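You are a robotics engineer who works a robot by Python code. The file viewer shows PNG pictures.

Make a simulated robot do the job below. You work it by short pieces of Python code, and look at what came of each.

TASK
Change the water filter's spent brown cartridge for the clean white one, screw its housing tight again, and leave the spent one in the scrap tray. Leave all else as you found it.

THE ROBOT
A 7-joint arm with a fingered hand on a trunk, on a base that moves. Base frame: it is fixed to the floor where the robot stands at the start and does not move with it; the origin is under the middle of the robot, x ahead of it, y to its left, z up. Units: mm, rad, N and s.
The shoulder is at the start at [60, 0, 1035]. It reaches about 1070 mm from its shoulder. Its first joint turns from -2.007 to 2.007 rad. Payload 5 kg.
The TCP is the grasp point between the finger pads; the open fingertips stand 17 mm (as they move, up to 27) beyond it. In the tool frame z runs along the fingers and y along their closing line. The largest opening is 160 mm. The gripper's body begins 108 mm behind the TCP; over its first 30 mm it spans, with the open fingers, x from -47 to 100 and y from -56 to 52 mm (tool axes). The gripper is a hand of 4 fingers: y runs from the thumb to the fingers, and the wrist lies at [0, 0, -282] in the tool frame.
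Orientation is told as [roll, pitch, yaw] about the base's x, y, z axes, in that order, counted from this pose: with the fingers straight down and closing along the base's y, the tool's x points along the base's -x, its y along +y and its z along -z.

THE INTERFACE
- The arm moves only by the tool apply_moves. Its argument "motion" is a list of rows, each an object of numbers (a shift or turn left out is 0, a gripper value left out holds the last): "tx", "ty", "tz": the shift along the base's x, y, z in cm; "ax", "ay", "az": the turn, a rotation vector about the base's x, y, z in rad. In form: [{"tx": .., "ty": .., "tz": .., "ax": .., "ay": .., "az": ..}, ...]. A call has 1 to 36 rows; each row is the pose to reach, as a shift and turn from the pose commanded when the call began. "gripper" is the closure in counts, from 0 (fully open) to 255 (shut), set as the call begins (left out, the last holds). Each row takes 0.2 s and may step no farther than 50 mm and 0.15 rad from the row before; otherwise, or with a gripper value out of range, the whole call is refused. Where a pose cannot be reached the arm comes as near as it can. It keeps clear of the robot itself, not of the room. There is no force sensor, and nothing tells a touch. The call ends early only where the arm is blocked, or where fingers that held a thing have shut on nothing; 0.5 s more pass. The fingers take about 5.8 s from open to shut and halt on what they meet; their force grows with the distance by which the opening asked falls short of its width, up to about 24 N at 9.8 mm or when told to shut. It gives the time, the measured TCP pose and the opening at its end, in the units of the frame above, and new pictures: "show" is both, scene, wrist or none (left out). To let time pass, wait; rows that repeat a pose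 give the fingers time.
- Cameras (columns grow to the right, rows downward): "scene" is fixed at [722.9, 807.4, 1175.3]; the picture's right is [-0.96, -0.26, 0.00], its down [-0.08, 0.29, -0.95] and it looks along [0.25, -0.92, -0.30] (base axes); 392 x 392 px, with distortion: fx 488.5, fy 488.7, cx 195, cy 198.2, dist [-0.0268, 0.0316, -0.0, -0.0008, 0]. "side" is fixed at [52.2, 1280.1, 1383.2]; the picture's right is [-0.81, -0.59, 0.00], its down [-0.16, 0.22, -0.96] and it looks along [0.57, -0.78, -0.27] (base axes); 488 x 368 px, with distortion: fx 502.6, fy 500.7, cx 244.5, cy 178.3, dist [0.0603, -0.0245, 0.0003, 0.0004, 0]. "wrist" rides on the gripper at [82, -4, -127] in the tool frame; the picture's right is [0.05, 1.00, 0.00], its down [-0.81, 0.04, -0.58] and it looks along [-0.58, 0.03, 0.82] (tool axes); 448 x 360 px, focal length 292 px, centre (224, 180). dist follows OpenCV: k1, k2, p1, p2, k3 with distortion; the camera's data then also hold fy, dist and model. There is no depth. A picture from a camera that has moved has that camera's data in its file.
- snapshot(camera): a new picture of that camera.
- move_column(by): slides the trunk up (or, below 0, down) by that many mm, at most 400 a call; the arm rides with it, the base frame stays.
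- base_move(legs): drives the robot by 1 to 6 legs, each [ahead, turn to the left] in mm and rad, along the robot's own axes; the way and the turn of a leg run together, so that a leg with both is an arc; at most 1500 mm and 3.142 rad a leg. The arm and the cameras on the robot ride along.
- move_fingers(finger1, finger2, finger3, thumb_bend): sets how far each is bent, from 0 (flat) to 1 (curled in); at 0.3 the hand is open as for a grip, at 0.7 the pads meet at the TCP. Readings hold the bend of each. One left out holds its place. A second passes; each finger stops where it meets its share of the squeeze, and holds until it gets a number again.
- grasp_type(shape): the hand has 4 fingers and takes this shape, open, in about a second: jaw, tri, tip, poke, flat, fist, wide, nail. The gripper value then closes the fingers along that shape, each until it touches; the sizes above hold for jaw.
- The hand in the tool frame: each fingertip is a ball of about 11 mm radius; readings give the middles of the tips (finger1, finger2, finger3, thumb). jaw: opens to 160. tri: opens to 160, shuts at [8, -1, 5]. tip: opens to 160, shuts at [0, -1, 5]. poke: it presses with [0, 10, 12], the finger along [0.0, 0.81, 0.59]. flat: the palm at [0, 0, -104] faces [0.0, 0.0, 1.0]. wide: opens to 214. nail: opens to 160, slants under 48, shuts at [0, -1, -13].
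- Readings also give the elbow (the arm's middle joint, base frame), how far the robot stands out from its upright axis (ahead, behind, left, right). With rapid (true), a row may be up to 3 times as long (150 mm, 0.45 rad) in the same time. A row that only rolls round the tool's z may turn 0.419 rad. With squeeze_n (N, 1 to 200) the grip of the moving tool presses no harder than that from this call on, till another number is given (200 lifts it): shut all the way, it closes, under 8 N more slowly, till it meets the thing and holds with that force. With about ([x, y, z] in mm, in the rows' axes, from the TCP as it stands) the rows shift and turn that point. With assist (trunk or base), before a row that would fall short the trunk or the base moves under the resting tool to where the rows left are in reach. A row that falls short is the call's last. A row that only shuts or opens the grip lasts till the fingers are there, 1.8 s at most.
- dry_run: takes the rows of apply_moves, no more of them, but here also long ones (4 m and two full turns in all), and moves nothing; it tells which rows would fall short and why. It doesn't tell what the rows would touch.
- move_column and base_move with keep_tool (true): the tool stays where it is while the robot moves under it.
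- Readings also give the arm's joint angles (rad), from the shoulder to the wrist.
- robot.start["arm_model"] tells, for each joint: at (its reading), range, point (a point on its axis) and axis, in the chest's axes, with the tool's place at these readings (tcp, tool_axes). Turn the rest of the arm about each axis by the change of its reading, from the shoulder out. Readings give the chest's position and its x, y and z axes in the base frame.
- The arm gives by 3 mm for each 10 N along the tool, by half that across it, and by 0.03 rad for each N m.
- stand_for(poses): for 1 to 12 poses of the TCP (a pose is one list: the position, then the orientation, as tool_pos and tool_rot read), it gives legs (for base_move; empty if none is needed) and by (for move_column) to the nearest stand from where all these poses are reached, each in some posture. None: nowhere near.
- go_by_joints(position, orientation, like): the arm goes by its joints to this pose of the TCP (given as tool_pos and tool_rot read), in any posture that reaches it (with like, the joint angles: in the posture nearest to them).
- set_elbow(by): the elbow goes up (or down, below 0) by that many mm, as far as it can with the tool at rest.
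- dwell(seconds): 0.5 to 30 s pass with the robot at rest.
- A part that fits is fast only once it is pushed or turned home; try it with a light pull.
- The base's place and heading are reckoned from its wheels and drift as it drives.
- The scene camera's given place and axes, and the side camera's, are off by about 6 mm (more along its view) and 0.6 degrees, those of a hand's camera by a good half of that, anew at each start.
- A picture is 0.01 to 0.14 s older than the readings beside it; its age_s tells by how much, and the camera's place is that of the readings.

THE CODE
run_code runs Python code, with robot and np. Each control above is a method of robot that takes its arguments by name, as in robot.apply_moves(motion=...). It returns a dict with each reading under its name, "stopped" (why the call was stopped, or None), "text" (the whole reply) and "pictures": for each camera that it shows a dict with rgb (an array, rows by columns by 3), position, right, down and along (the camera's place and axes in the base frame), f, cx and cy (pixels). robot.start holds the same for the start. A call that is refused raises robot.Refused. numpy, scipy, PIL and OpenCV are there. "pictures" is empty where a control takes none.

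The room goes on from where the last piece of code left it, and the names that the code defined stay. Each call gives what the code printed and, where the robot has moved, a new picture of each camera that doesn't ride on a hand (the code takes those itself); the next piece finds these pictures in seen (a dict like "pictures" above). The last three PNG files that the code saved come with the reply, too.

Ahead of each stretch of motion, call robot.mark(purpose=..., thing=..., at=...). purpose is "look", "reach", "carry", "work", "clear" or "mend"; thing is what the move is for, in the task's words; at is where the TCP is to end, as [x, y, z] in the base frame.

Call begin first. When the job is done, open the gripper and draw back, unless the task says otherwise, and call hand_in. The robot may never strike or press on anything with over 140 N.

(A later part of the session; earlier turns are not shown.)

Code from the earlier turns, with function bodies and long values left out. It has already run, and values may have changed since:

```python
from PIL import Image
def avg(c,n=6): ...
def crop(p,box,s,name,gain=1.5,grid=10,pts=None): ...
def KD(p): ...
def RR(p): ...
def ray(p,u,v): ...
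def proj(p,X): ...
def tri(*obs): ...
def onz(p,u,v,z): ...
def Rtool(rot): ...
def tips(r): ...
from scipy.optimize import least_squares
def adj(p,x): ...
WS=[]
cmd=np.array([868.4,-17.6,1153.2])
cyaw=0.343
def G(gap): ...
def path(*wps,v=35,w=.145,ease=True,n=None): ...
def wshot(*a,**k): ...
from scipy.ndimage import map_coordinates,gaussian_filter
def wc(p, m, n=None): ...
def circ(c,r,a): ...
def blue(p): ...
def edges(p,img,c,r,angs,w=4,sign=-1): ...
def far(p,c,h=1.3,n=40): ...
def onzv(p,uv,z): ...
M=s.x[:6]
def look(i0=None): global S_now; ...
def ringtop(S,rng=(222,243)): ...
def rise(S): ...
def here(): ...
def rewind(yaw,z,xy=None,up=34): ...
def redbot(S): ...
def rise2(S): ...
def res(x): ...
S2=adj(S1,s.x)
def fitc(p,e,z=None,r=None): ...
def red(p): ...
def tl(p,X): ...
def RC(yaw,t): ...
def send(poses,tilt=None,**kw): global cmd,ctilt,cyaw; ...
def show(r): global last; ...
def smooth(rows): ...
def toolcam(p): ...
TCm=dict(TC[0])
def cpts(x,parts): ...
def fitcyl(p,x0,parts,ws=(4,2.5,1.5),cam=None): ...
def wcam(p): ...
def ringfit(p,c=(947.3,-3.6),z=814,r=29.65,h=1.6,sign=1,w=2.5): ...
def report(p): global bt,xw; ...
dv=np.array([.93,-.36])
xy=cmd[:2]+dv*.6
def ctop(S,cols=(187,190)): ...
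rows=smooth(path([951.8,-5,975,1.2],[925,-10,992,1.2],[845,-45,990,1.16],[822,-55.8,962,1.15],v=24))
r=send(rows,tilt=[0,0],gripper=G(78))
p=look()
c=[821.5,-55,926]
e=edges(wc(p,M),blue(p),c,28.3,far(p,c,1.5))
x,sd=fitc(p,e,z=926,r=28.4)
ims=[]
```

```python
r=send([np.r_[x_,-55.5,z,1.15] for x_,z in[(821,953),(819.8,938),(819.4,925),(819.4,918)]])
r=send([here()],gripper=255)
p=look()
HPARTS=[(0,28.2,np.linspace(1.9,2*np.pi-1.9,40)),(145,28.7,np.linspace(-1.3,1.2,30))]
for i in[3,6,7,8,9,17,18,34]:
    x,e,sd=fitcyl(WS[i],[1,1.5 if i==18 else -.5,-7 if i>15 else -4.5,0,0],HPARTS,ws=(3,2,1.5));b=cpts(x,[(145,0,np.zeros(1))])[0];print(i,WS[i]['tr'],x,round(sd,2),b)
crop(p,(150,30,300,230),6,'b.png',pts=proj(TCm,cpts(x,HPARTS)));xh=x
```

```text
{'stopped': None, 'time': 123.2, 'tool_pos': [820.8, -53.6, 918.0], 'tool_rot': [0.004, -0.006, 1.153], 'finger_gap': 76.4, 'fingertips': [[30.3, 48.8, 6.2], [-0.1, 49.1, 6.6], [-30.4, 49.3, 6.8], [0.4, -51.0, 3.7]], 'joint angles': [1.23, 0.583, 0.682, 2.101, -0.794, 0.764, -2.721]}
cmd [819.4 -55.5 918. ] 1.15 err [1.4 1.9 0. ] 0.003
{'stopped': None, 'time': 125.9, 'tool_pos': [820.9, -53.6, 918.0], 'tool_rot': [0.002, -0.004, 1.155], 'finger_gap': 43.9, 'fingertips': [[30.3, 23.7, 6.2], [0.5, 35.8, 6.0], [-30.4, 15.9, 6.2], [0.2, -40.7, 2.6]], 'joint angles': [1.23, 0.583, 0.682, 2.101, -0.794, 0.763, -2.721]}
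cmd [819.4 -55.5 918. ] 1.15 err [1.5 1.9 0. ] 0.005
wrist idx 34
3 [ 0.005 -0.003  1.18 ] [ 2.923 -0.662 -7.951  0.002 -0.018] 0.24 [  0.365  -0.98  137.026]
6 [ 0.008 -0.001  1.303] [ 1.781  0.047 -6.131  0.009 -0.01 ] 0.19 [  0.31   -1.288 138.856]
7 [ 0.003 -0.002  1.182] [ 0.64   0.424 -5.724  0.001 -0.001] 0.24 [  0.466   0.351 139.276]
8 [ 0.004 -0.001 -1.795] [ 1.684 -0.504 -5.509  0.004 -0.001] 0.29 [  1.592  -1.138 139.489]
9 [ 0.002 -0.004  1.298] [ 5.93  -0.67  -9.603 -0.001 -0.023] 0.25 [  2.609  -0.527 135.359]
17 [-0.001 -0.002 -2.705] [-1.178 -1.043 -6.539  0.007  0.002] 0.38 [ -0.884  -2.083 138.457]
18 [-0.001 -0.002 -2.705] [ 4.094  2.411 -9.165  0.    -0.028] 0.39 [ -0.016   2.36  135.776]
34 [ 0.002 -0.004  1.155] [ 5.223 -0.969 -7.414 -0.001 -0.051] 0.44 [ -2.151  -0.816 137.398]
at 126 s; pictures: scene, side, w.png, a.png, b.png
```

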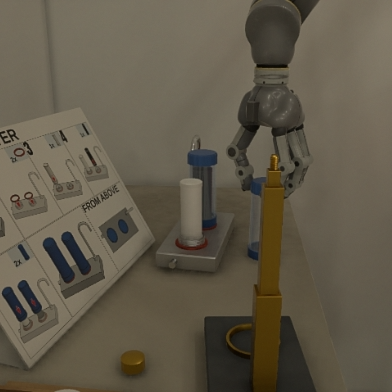

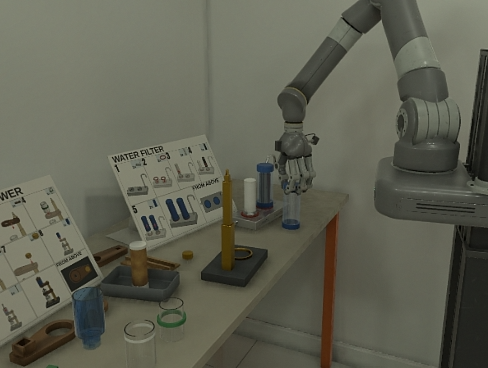

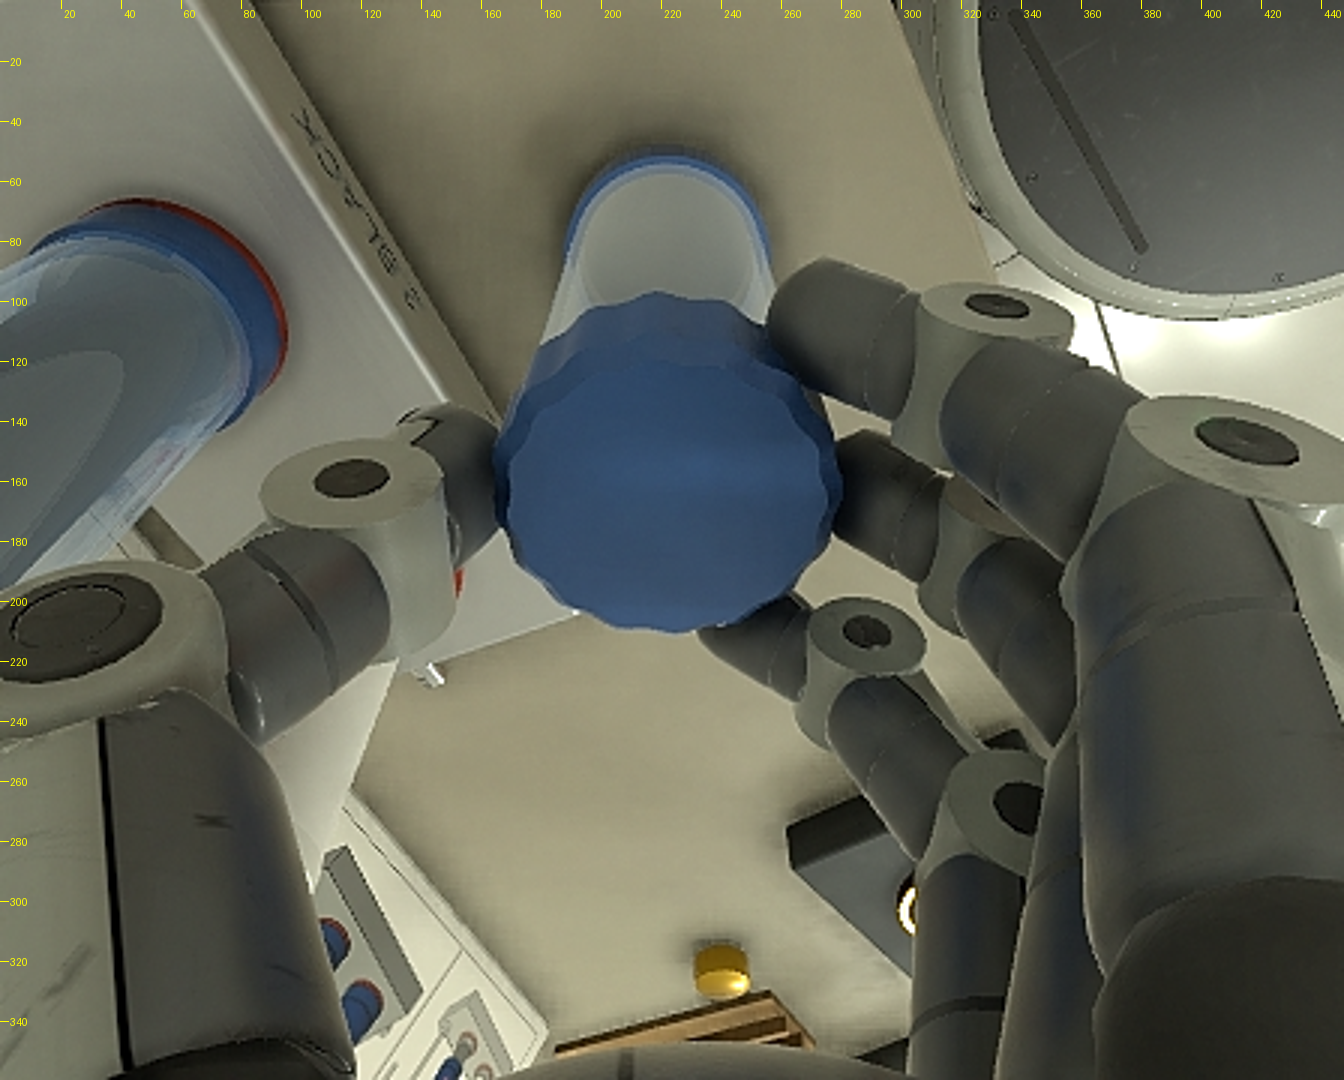

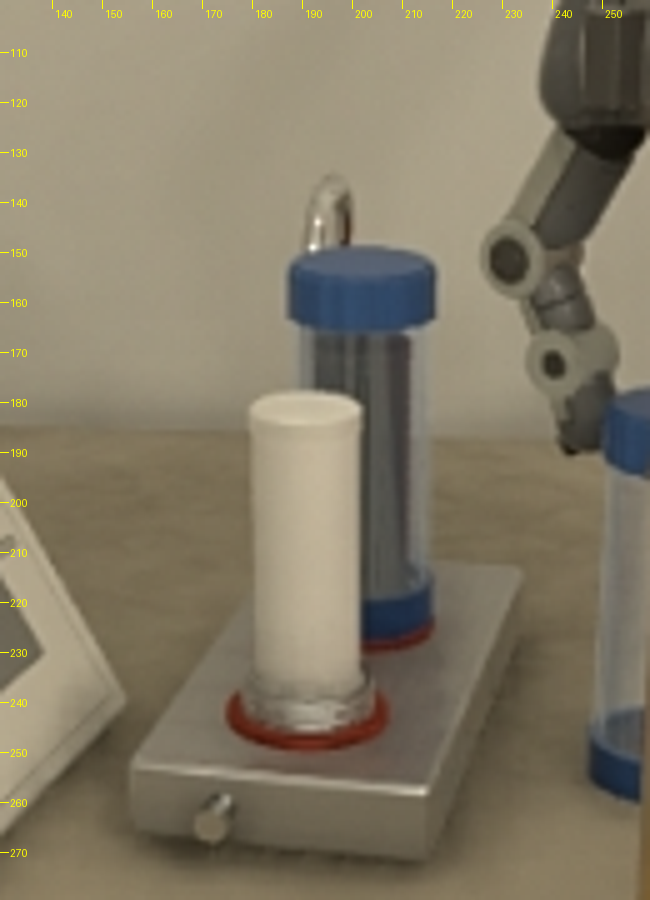

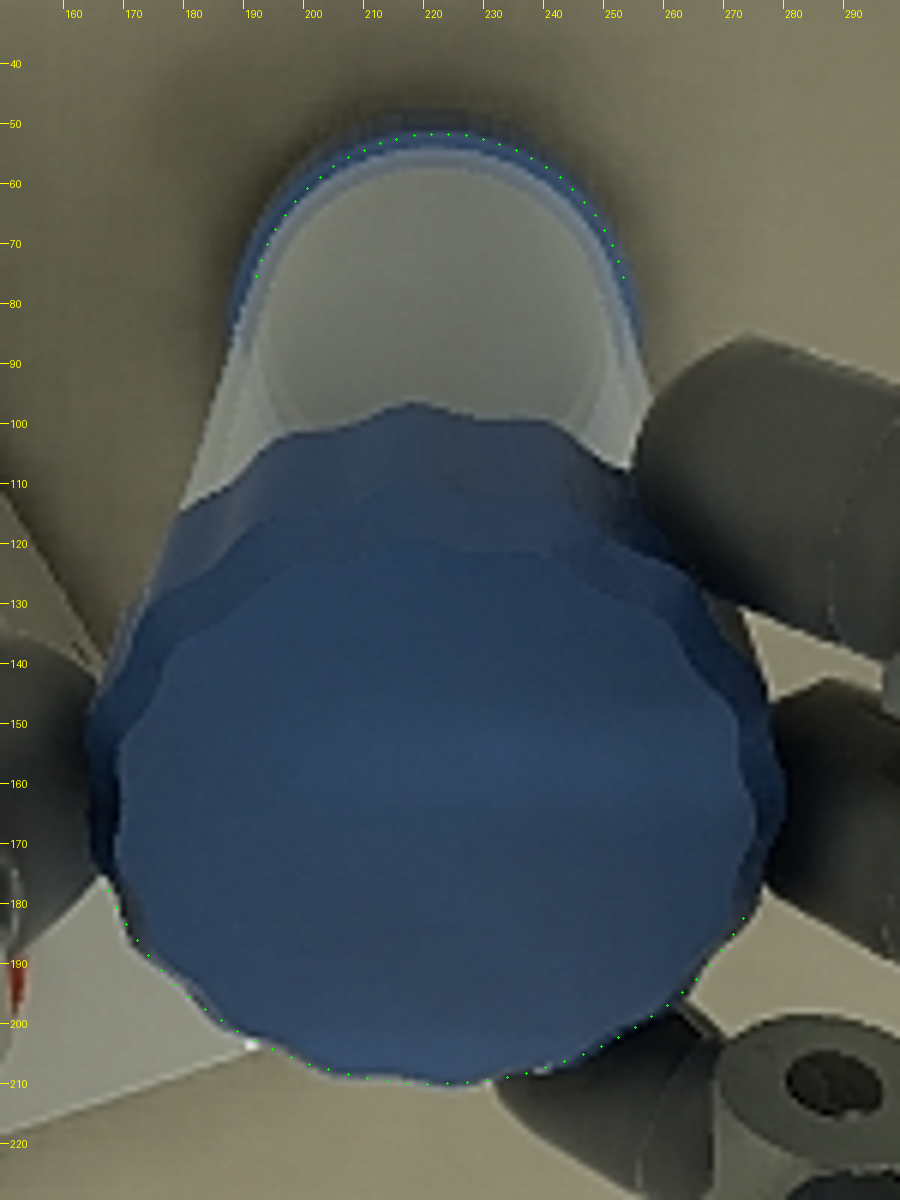

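```python
robot.mark(purpose='carry',thing='housing onto the filter',at=[947,-1,963])
rows=smooth(path([819.4,-55.5,960,1.15],[835,-49,1050,1.18],[885,-27,1100,1.23],[940,-4,1100,1.29],[946.4,-1.1,1082,1.3],v=27))
assert 'every row' in send(rows+[np.r_[946.4,-1.1,960,1.3]],dry=True)
r=send(rows)
p=wshot();S_now=avg('scene',6);p['S']=S_now;crop(S_now,(150,70,230,260),7,'a.png',pts=proj(S2,[[947.3,-3.5,z] for z in range(810,1100,5)]));crop(p,(170,0,280,130),9,'b.png')
```

```text
every row is in reach
fingertips at the last pose, as now bent (base frame): [[915.0, -23.0, 953.0], [912.0, 9.0, 953.0], [939.0, 33.0, 953.0], [985.0, -11.0, 956.0]]
{'stopped': None, 'time': 128.9, 'tool_pos': [947.8, -0.5, 1081.6], 'tool_rot': [0.0, 0.001, 1.299], 'finger_gap': 43.3, 'fingertips': [[30.3, 23.7, 6.2], [0.5, 35.8, 6.0], [-30.4, 15.9, 6.2], [0.2, -40.7, 2.6]], 'joint angles': [1.155, 0.63, 0.946, 1.623, -0.942, 1.389, -3.004]}
cmd [ 946.4   -1.1 1082. ] 1.3 err [ 1.4  0.6 -0.4] -0.001
wrist idx 35
at 129 s; pictures: scene, side, w.png, a.png, b.png
```

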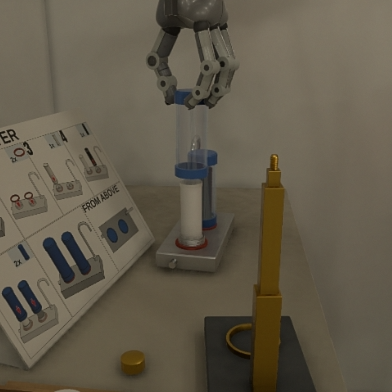

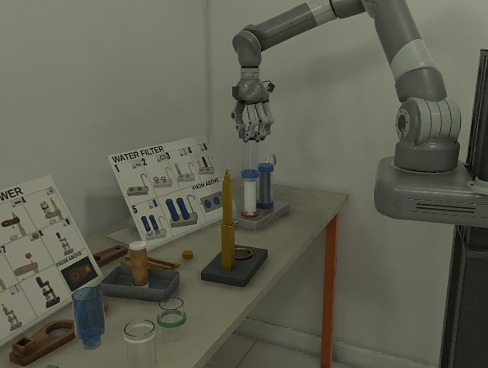

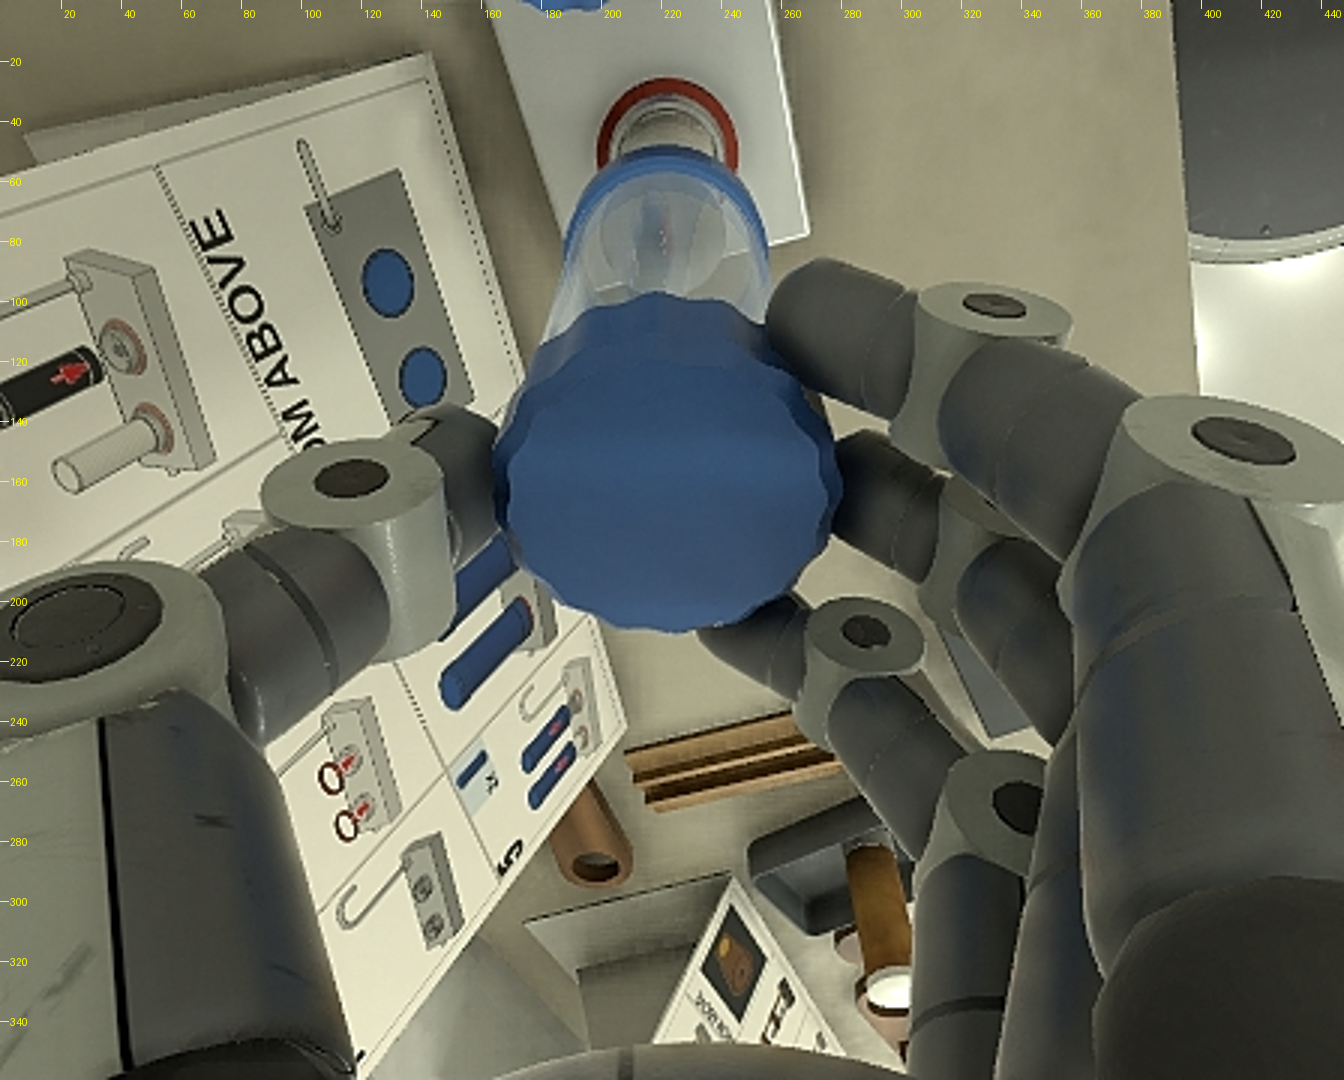

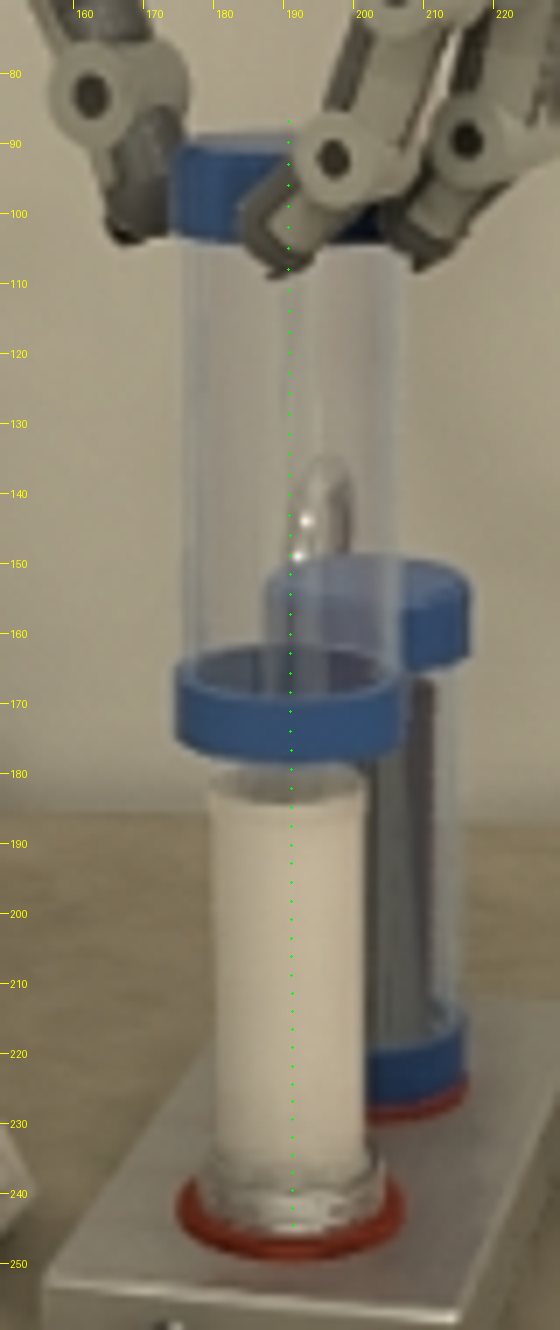

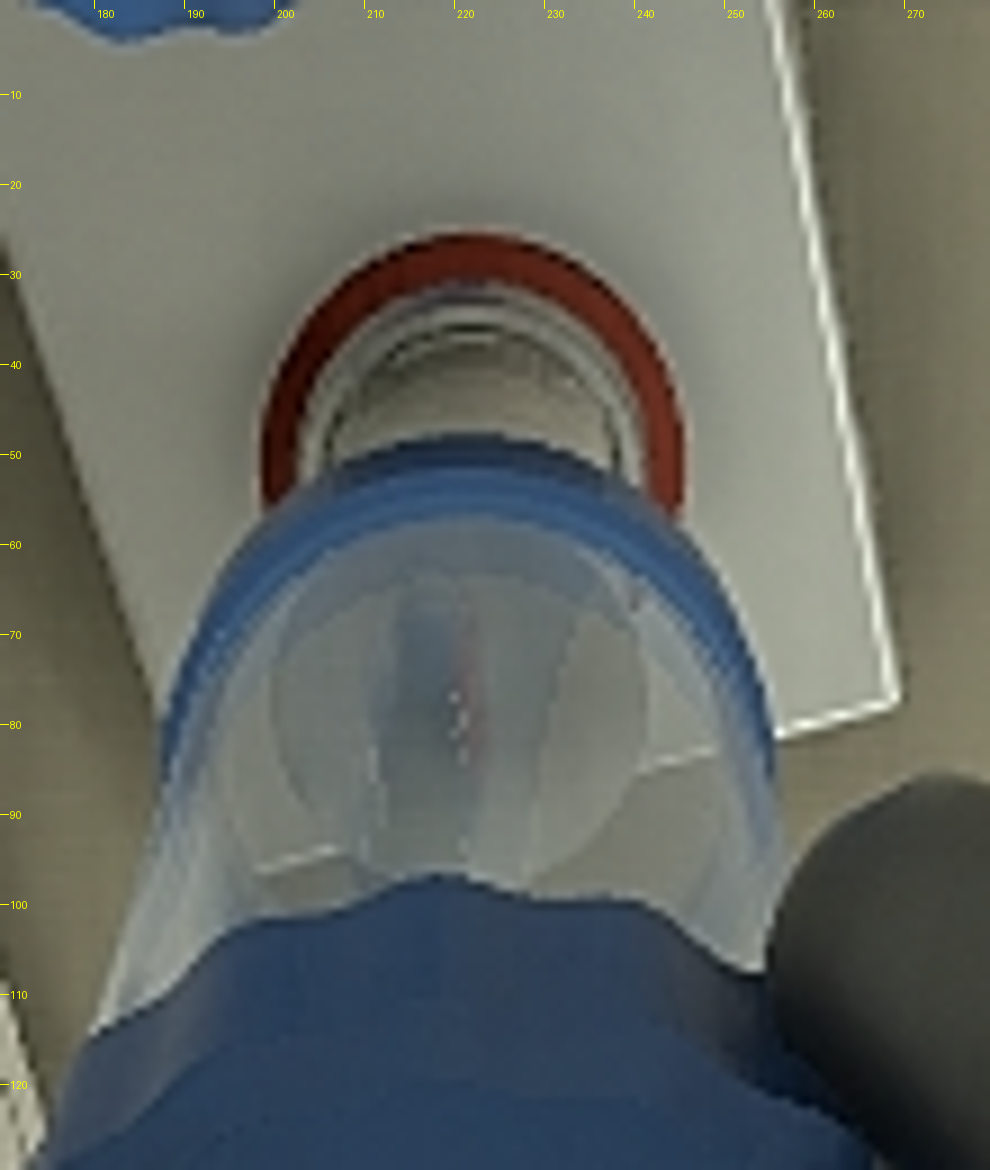

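```python
print(ringfit(p)[0])
r=send([np.r_[946.6,-1.1,z,1.3] for z in[1076,1064,1046,1026,1006,989,977,971]])
p=look()
def mouth(p):
    C=wcam(p);Rt=Rtool(p['tr']);c=p['tp']+Rt@[2,-1.5,138];e=edges(C,blue(p),c,28.7,far(C,c,1.2)+np.pi,w=3);X=onzv(C,e,c[2])
    s=least_squares(lambda x:np.hypot(X[:,0]-x[0],X[:,1]-x[1])-28.9,[c[0],c[1]],loss='soft_l1',f_scale=.3);return s.x
for i in[3,8,9,13,14,15,35,36]:
    m_=mouth(WS[i]);g=ringfit(WS[i],h=1.1)[0];print(i,m_,g,m_-g[:2])
ims=[]
for i in[14,15,36]:
    crop(WS[i],(180,35,265,100),5,'b.png');a_=np.array(Image.open('b.png'));crop(WS[i]['S'],(169,215,212,255),10,'b.png');ims.append(np.vstack([a_,np.array(Image.open('b.png'))[:,:425]]))
Image.fromarray(np.hstack(ims)).save('b.png');print(rise2(S_now))
```

```text
[949.702  -1.553  29.98 ]
{'stopped': None, 'time': 130.8, 'tool_pos': [946.8, -1.1, 969.6], 'tool_rot': [0.0, 0.001, 1.299], 'finger_gap': 43.3, 'fingertips': [[30.3, 23.7, 6.2], [0.5, 35.8, 6.0], [-30.4, 15.9, 6.2], [0.2, -40.7, 2.6]], 'joint angles': [1.112, 0.78, 0.869, 1.712, -1.016, 1.161, -2.822]}
cmd [946.6  -1.1 971. ] 1.3 err [ 0.2  0.  -1.4] -0.001
wrist idx 36
3 [948.44   -5.002] [948.689  -4.293  29.87 ] [-0.25  -0.708]
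8 [947.608  -4.333] [947.491  -4.905  29.538] [0.117 0.572]
9 [946.67   -3.657] [946.896  -2.819  29.593] [-0.226 -0.838]
13 [947.277  -1.98 ] [947.329  -1.776  29.492] [-0.052 -0.204]
14 [947.801  -3.32 ] [947.675  -3.127  29.43 ] [ 0.125 -0.192]
15 [947.191  -1.746] [946.61   -1.583  29.549] [ 0.581 -0.163]
35 [949.608  -1.843] [948.942   2.112  33.384] [ 0.666 -3.954]
36 [948.192  -3.194] [948.14   -2.34   29.674] [ 0.052 -0.854]
15.17
at 131 s; pictures: scene, side, w.png, a.png, b.png
```

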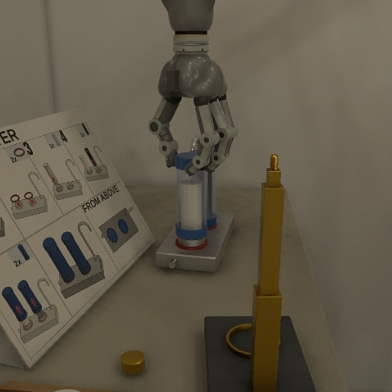

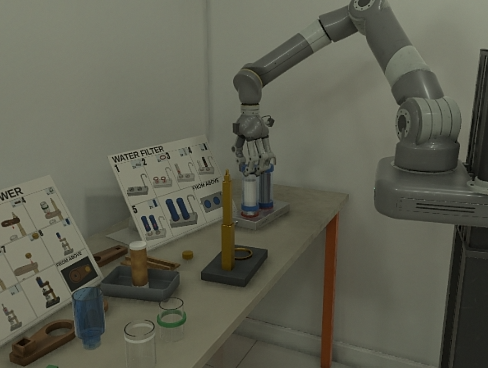

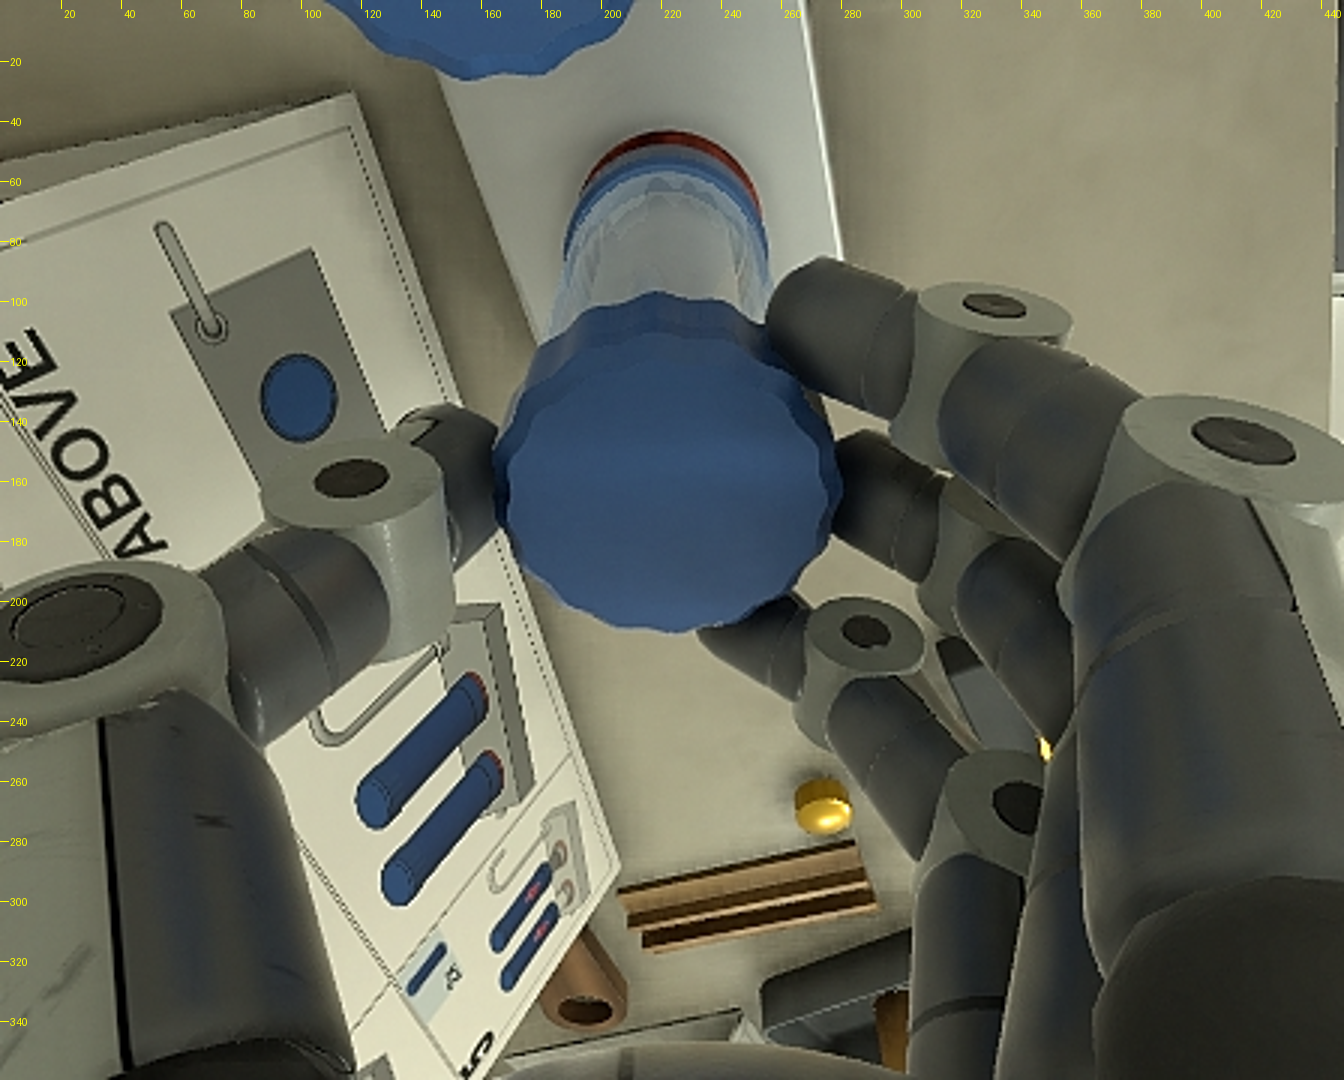

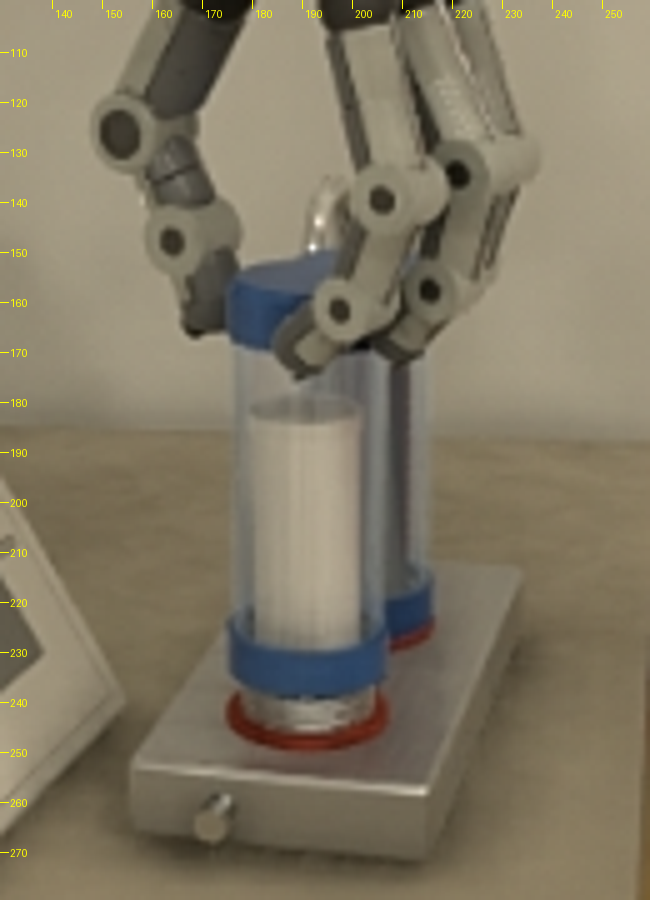

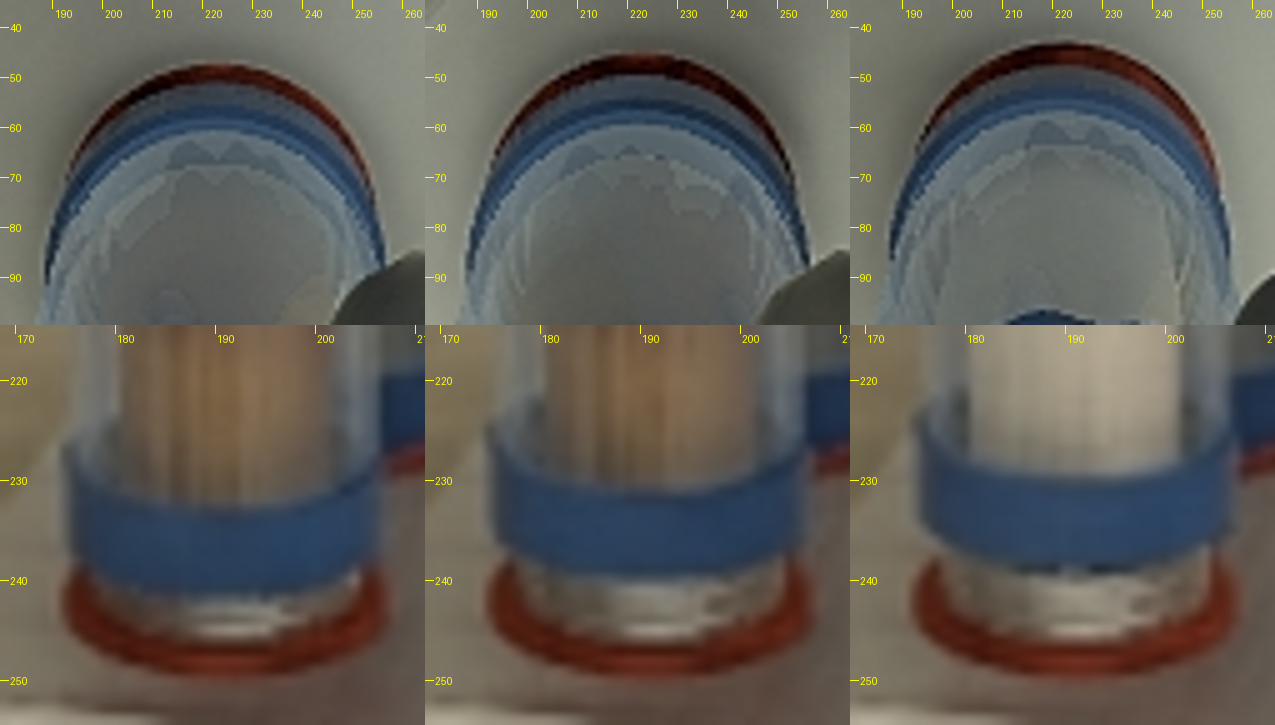

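```python
AX=np.array([947.5,-3.5]);hoff=np.array([2.3,-1.6,0])
def ax(z,yaw):return np.r_[AX-(Rtool([0,0,yaw])@hoff)[:2],z,yaw]
def screw(y0,y1,z0,z1,w=.145):
    n=int(np.ceil(abs(y1-y0)/w))+1;st=np.ones(n);st[0]=st[-1]=.5;t=np.cumsum(st)/st.sum()
    return [ax(z0+(z1-z0)*f,y0+(y1-y0)*f) for f in t]
robot.mark(purpose='work',thing='screw the housing on',at=[947,-3,960])
r=send([ax(z,1.3) for z in[968,965,963]])
p=look();print('rise',rise(S_now),rise2(S_now))
assert rise2(S_now)<10
r=send(screw(1.3,-1.8,962.5,961))
p=look();print('rise',rise(S_now),rise2(S_now))
```

```text
{'stopped': None, 'time': 131.6, 'tool_pos': [946.1, 0.3, 961.7], 'tool_rot': [0.0, 0.001, 1.301], 'finger_gap': 43.2, 'fingertips': [[30.3, 23.2, 5.9], [0.3, 34.5, 6.4], [-30.4, 15.9, 6.2], [0.2, -40.7, 2.6]], 'joint angles': [1.107, 0.787, 0.862, 1.717, -1.021, 1.148, -2.812]}
cmd [946.574  -0.856 963.   ] 1.3 err [-0.474  1.156 -1.3  ] 0.001
wrist idx 37
rise 7.76 8.19
{'stopped': None, 'time': 136.5, 'tool_pos': [947.8, -5.5, 960.2], 'tool_rot': [0.002, 0.002, -1.801], 'finger_gap': 43.1, 'fingertips': [[30.3, 23.2, 5.9], [0.3, 34.5, 6.4], [-30.4, 15.9, 6.2], [0.2, -40.7, 2.6]], 'joint angles': [0.74, 0.627, 0.321, 1.712, -0.513, 0.979, 0.007]}
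cmd [948.536  -6.103 961.   ] -1.8 err [-0.736  0.603 -0.8  ] -0.001
wrist idx 38
rise 5.67 6.18
at 137 s; pictures: scene, side, w.png, a.png
```

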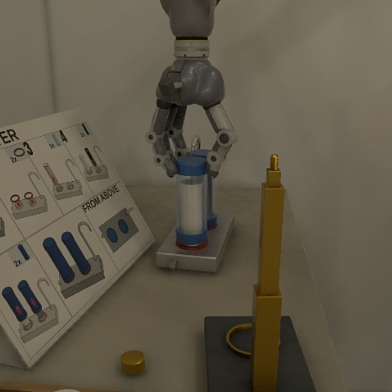

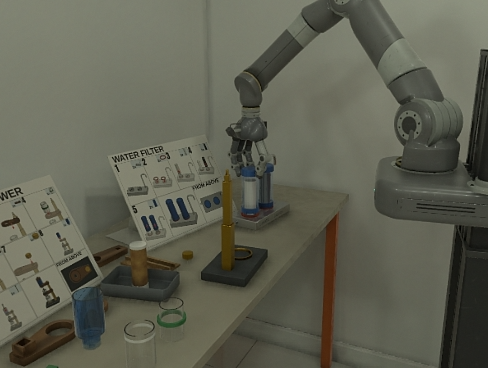

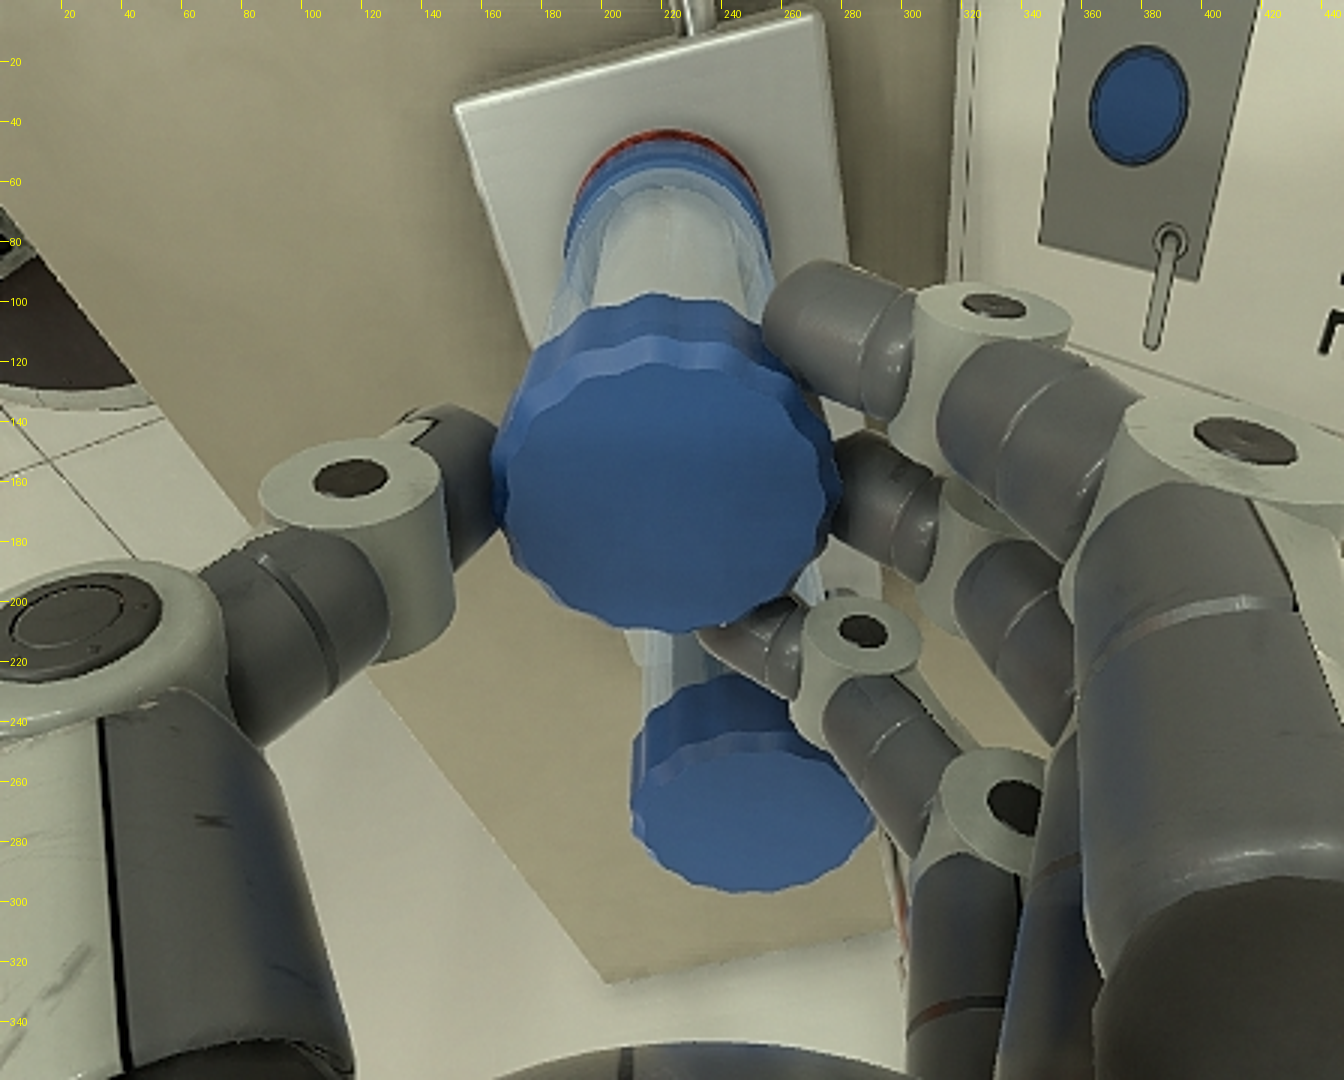

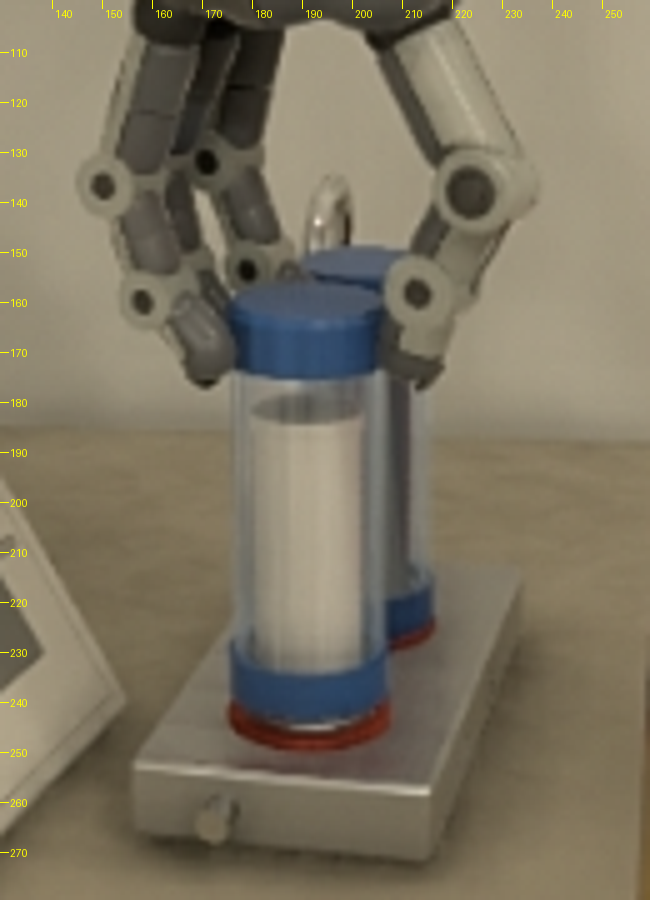

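```python
r=send(screw(-1.8,-5.1,961,959.5))
p=look();print('rise',rise(S_now),rise2(S_now))
assert rise2(S_now)<5.5 and not r['stopped']
r=send([here()],gripper=G(80))
assert r['finger_gap']>70
hoff=np.array([0,-1.0,0])
g=ax(959.5,1.3)
r=send(rewind(1.3,959.5,xy=g[:2],up=34))
p=look();print('rise',rise(S_now),rise2(S_now),ringfit(p,h=1.1)[0])
```

```text
{'stopped': None, 'time': 141.6, 'tool_pos': [947.4, 0.7, 959.4], 'tool_rot': [0.005, -0.002, 1.182], 'finger_gap': 43.1, 'fingertips': [[30.3, 23.2, 5.9], [-0.7, 35.6, 5.4], [-30.4, 15.9, 6.2], [0.2, -40.7, 2.6]], 'joint angles': [0.138, 0.658, -0.466, 1.709, 0.101, 1.016, 2.836]}
cmd [946.888  -0.766 959.5  ] -5.1 err [ 0.512  1.466 -0.1  ] -0.0012
wrist idx 39
rise 3.94 4.41
{'stopped': None, 'time': 143.1, 'tool_pos': [947.5, -0.9, 959.0], 'tool_rot': [0.006, -0.003, 1.186], 'finger_gap': 79.9, 'fingertips': [[30.4, 50.0, 5.6], [0.4, 50.6, 5.9], [-29.5, 51.2, 6.3], [0.0, -52.6, 3.5]], 'joint angles': [0.138, 0.66, -0.466, 1.709, 0.103, 1.012, 2.833]}
cmd [946.888  -0.766 959.5  ] -5.1 err [ 0.612 -0.134 -0.5  ] 0.0028
{'stopped': None, 'time': 147.9, 'tool_pos': [948.4, -3.3, 957.1], 'tool_rot': [0.001, -0.002, 1.301], 'finger_gap': 79.5, 'fingertips': [[30.4, 50.0, 5.6], [0.4, 50.6, 5.9], [-29.5, 51.2, 6.3], [0.0, -52.6, 3.5]], 'joint angles': [1.072, 0.768, 0.796, 1.714, -0.956, 1.11, -2.841]}
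cmd [946.536  -3.233 959.5  ] 1.3 err [ 1.864 -0.067 -2.4  ] 0.001
wrist idx 40
rise 4.06 4.57 [948.687  -2.025  29.47 ]
at 148 s; pictures: scene, side, w.png, a.png
```

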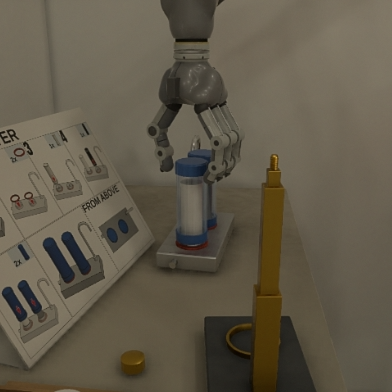

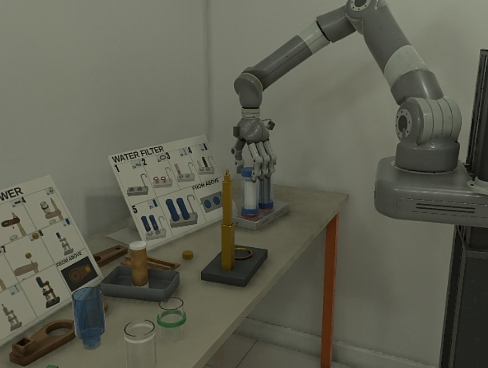

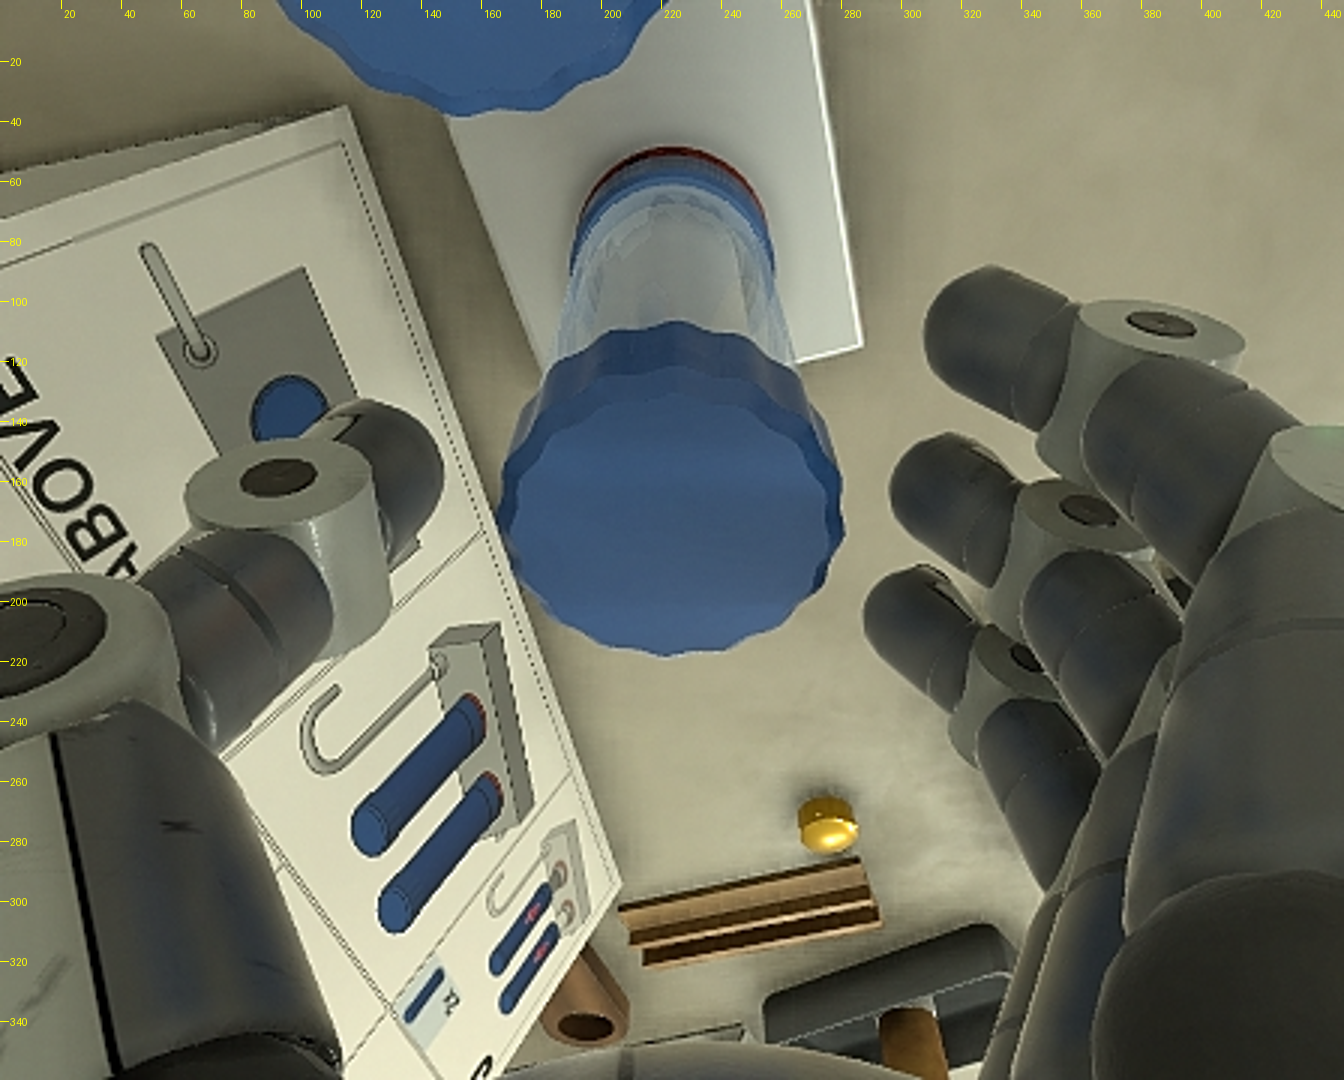

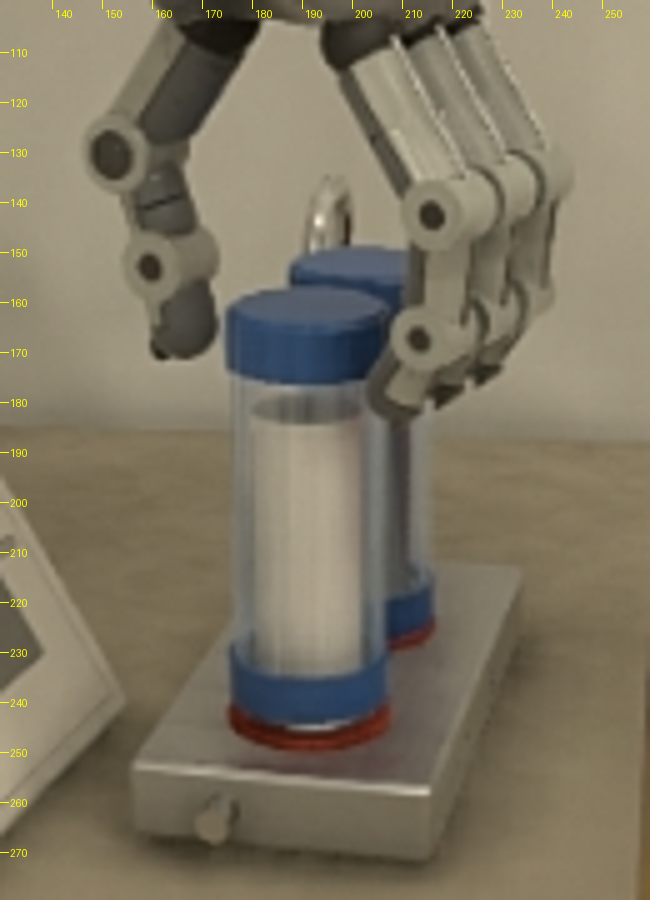

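```python
r=send([here()],gripper=255)
def centre(r):
    t=np.array(r['fingertips'])[:,:2];return least_squares(lambda x:np.hypot(*(t-x[:2]).T)-x[2],[0,0,37]).x
c=centre(r);print(c)
hoff=np.r_[c[:2],0];AX=cmd[:2]+(Rtool([0,0,cyaw])@hoff)[:2];print(AX)
p=look()
r=send(screw(1.3,-5.1,959,956.3))
p=look();print('rise',rise(S_now),rise2(S_now))
```

```text
{'stopped': None, 'time': 150.8, 'tool_pos': [948.6, -3.3, 957.2], 'tool_rot': [0.0, -0.003, 1.297], 'finger_gap': 42.6, 'fingertips': [[30.4, 20.6, 5.6], [0.1, 38.5, 6.0], [-30.2, 23.2, 6.2], [-0.3, -37.6, 4.2]], 'joint angles': [1.073, 0.768, 0.798, 1.714, -0.956, 1.108, -2.84]}
cmd [946.536  -3.233 959.5  ] 1.3 err [ 2.064 -0.067 -2.3  ] -0.003
[-0.831  0.23  37.672]
[946.538  -2.37 ]
wrist idx 41
Traceback (most recent call last):
  File "code50", line 8, in <module>
    r=send(screw(1.3,-5.1,959,956.3))
  File "code32", line 14, in send
    r=robot.apply_moves(motion=rows,**kw)
Refused: the rows must be a list of 1 to 36 entries
at 151 s; pictures: scene, side, w.png, a.png
```

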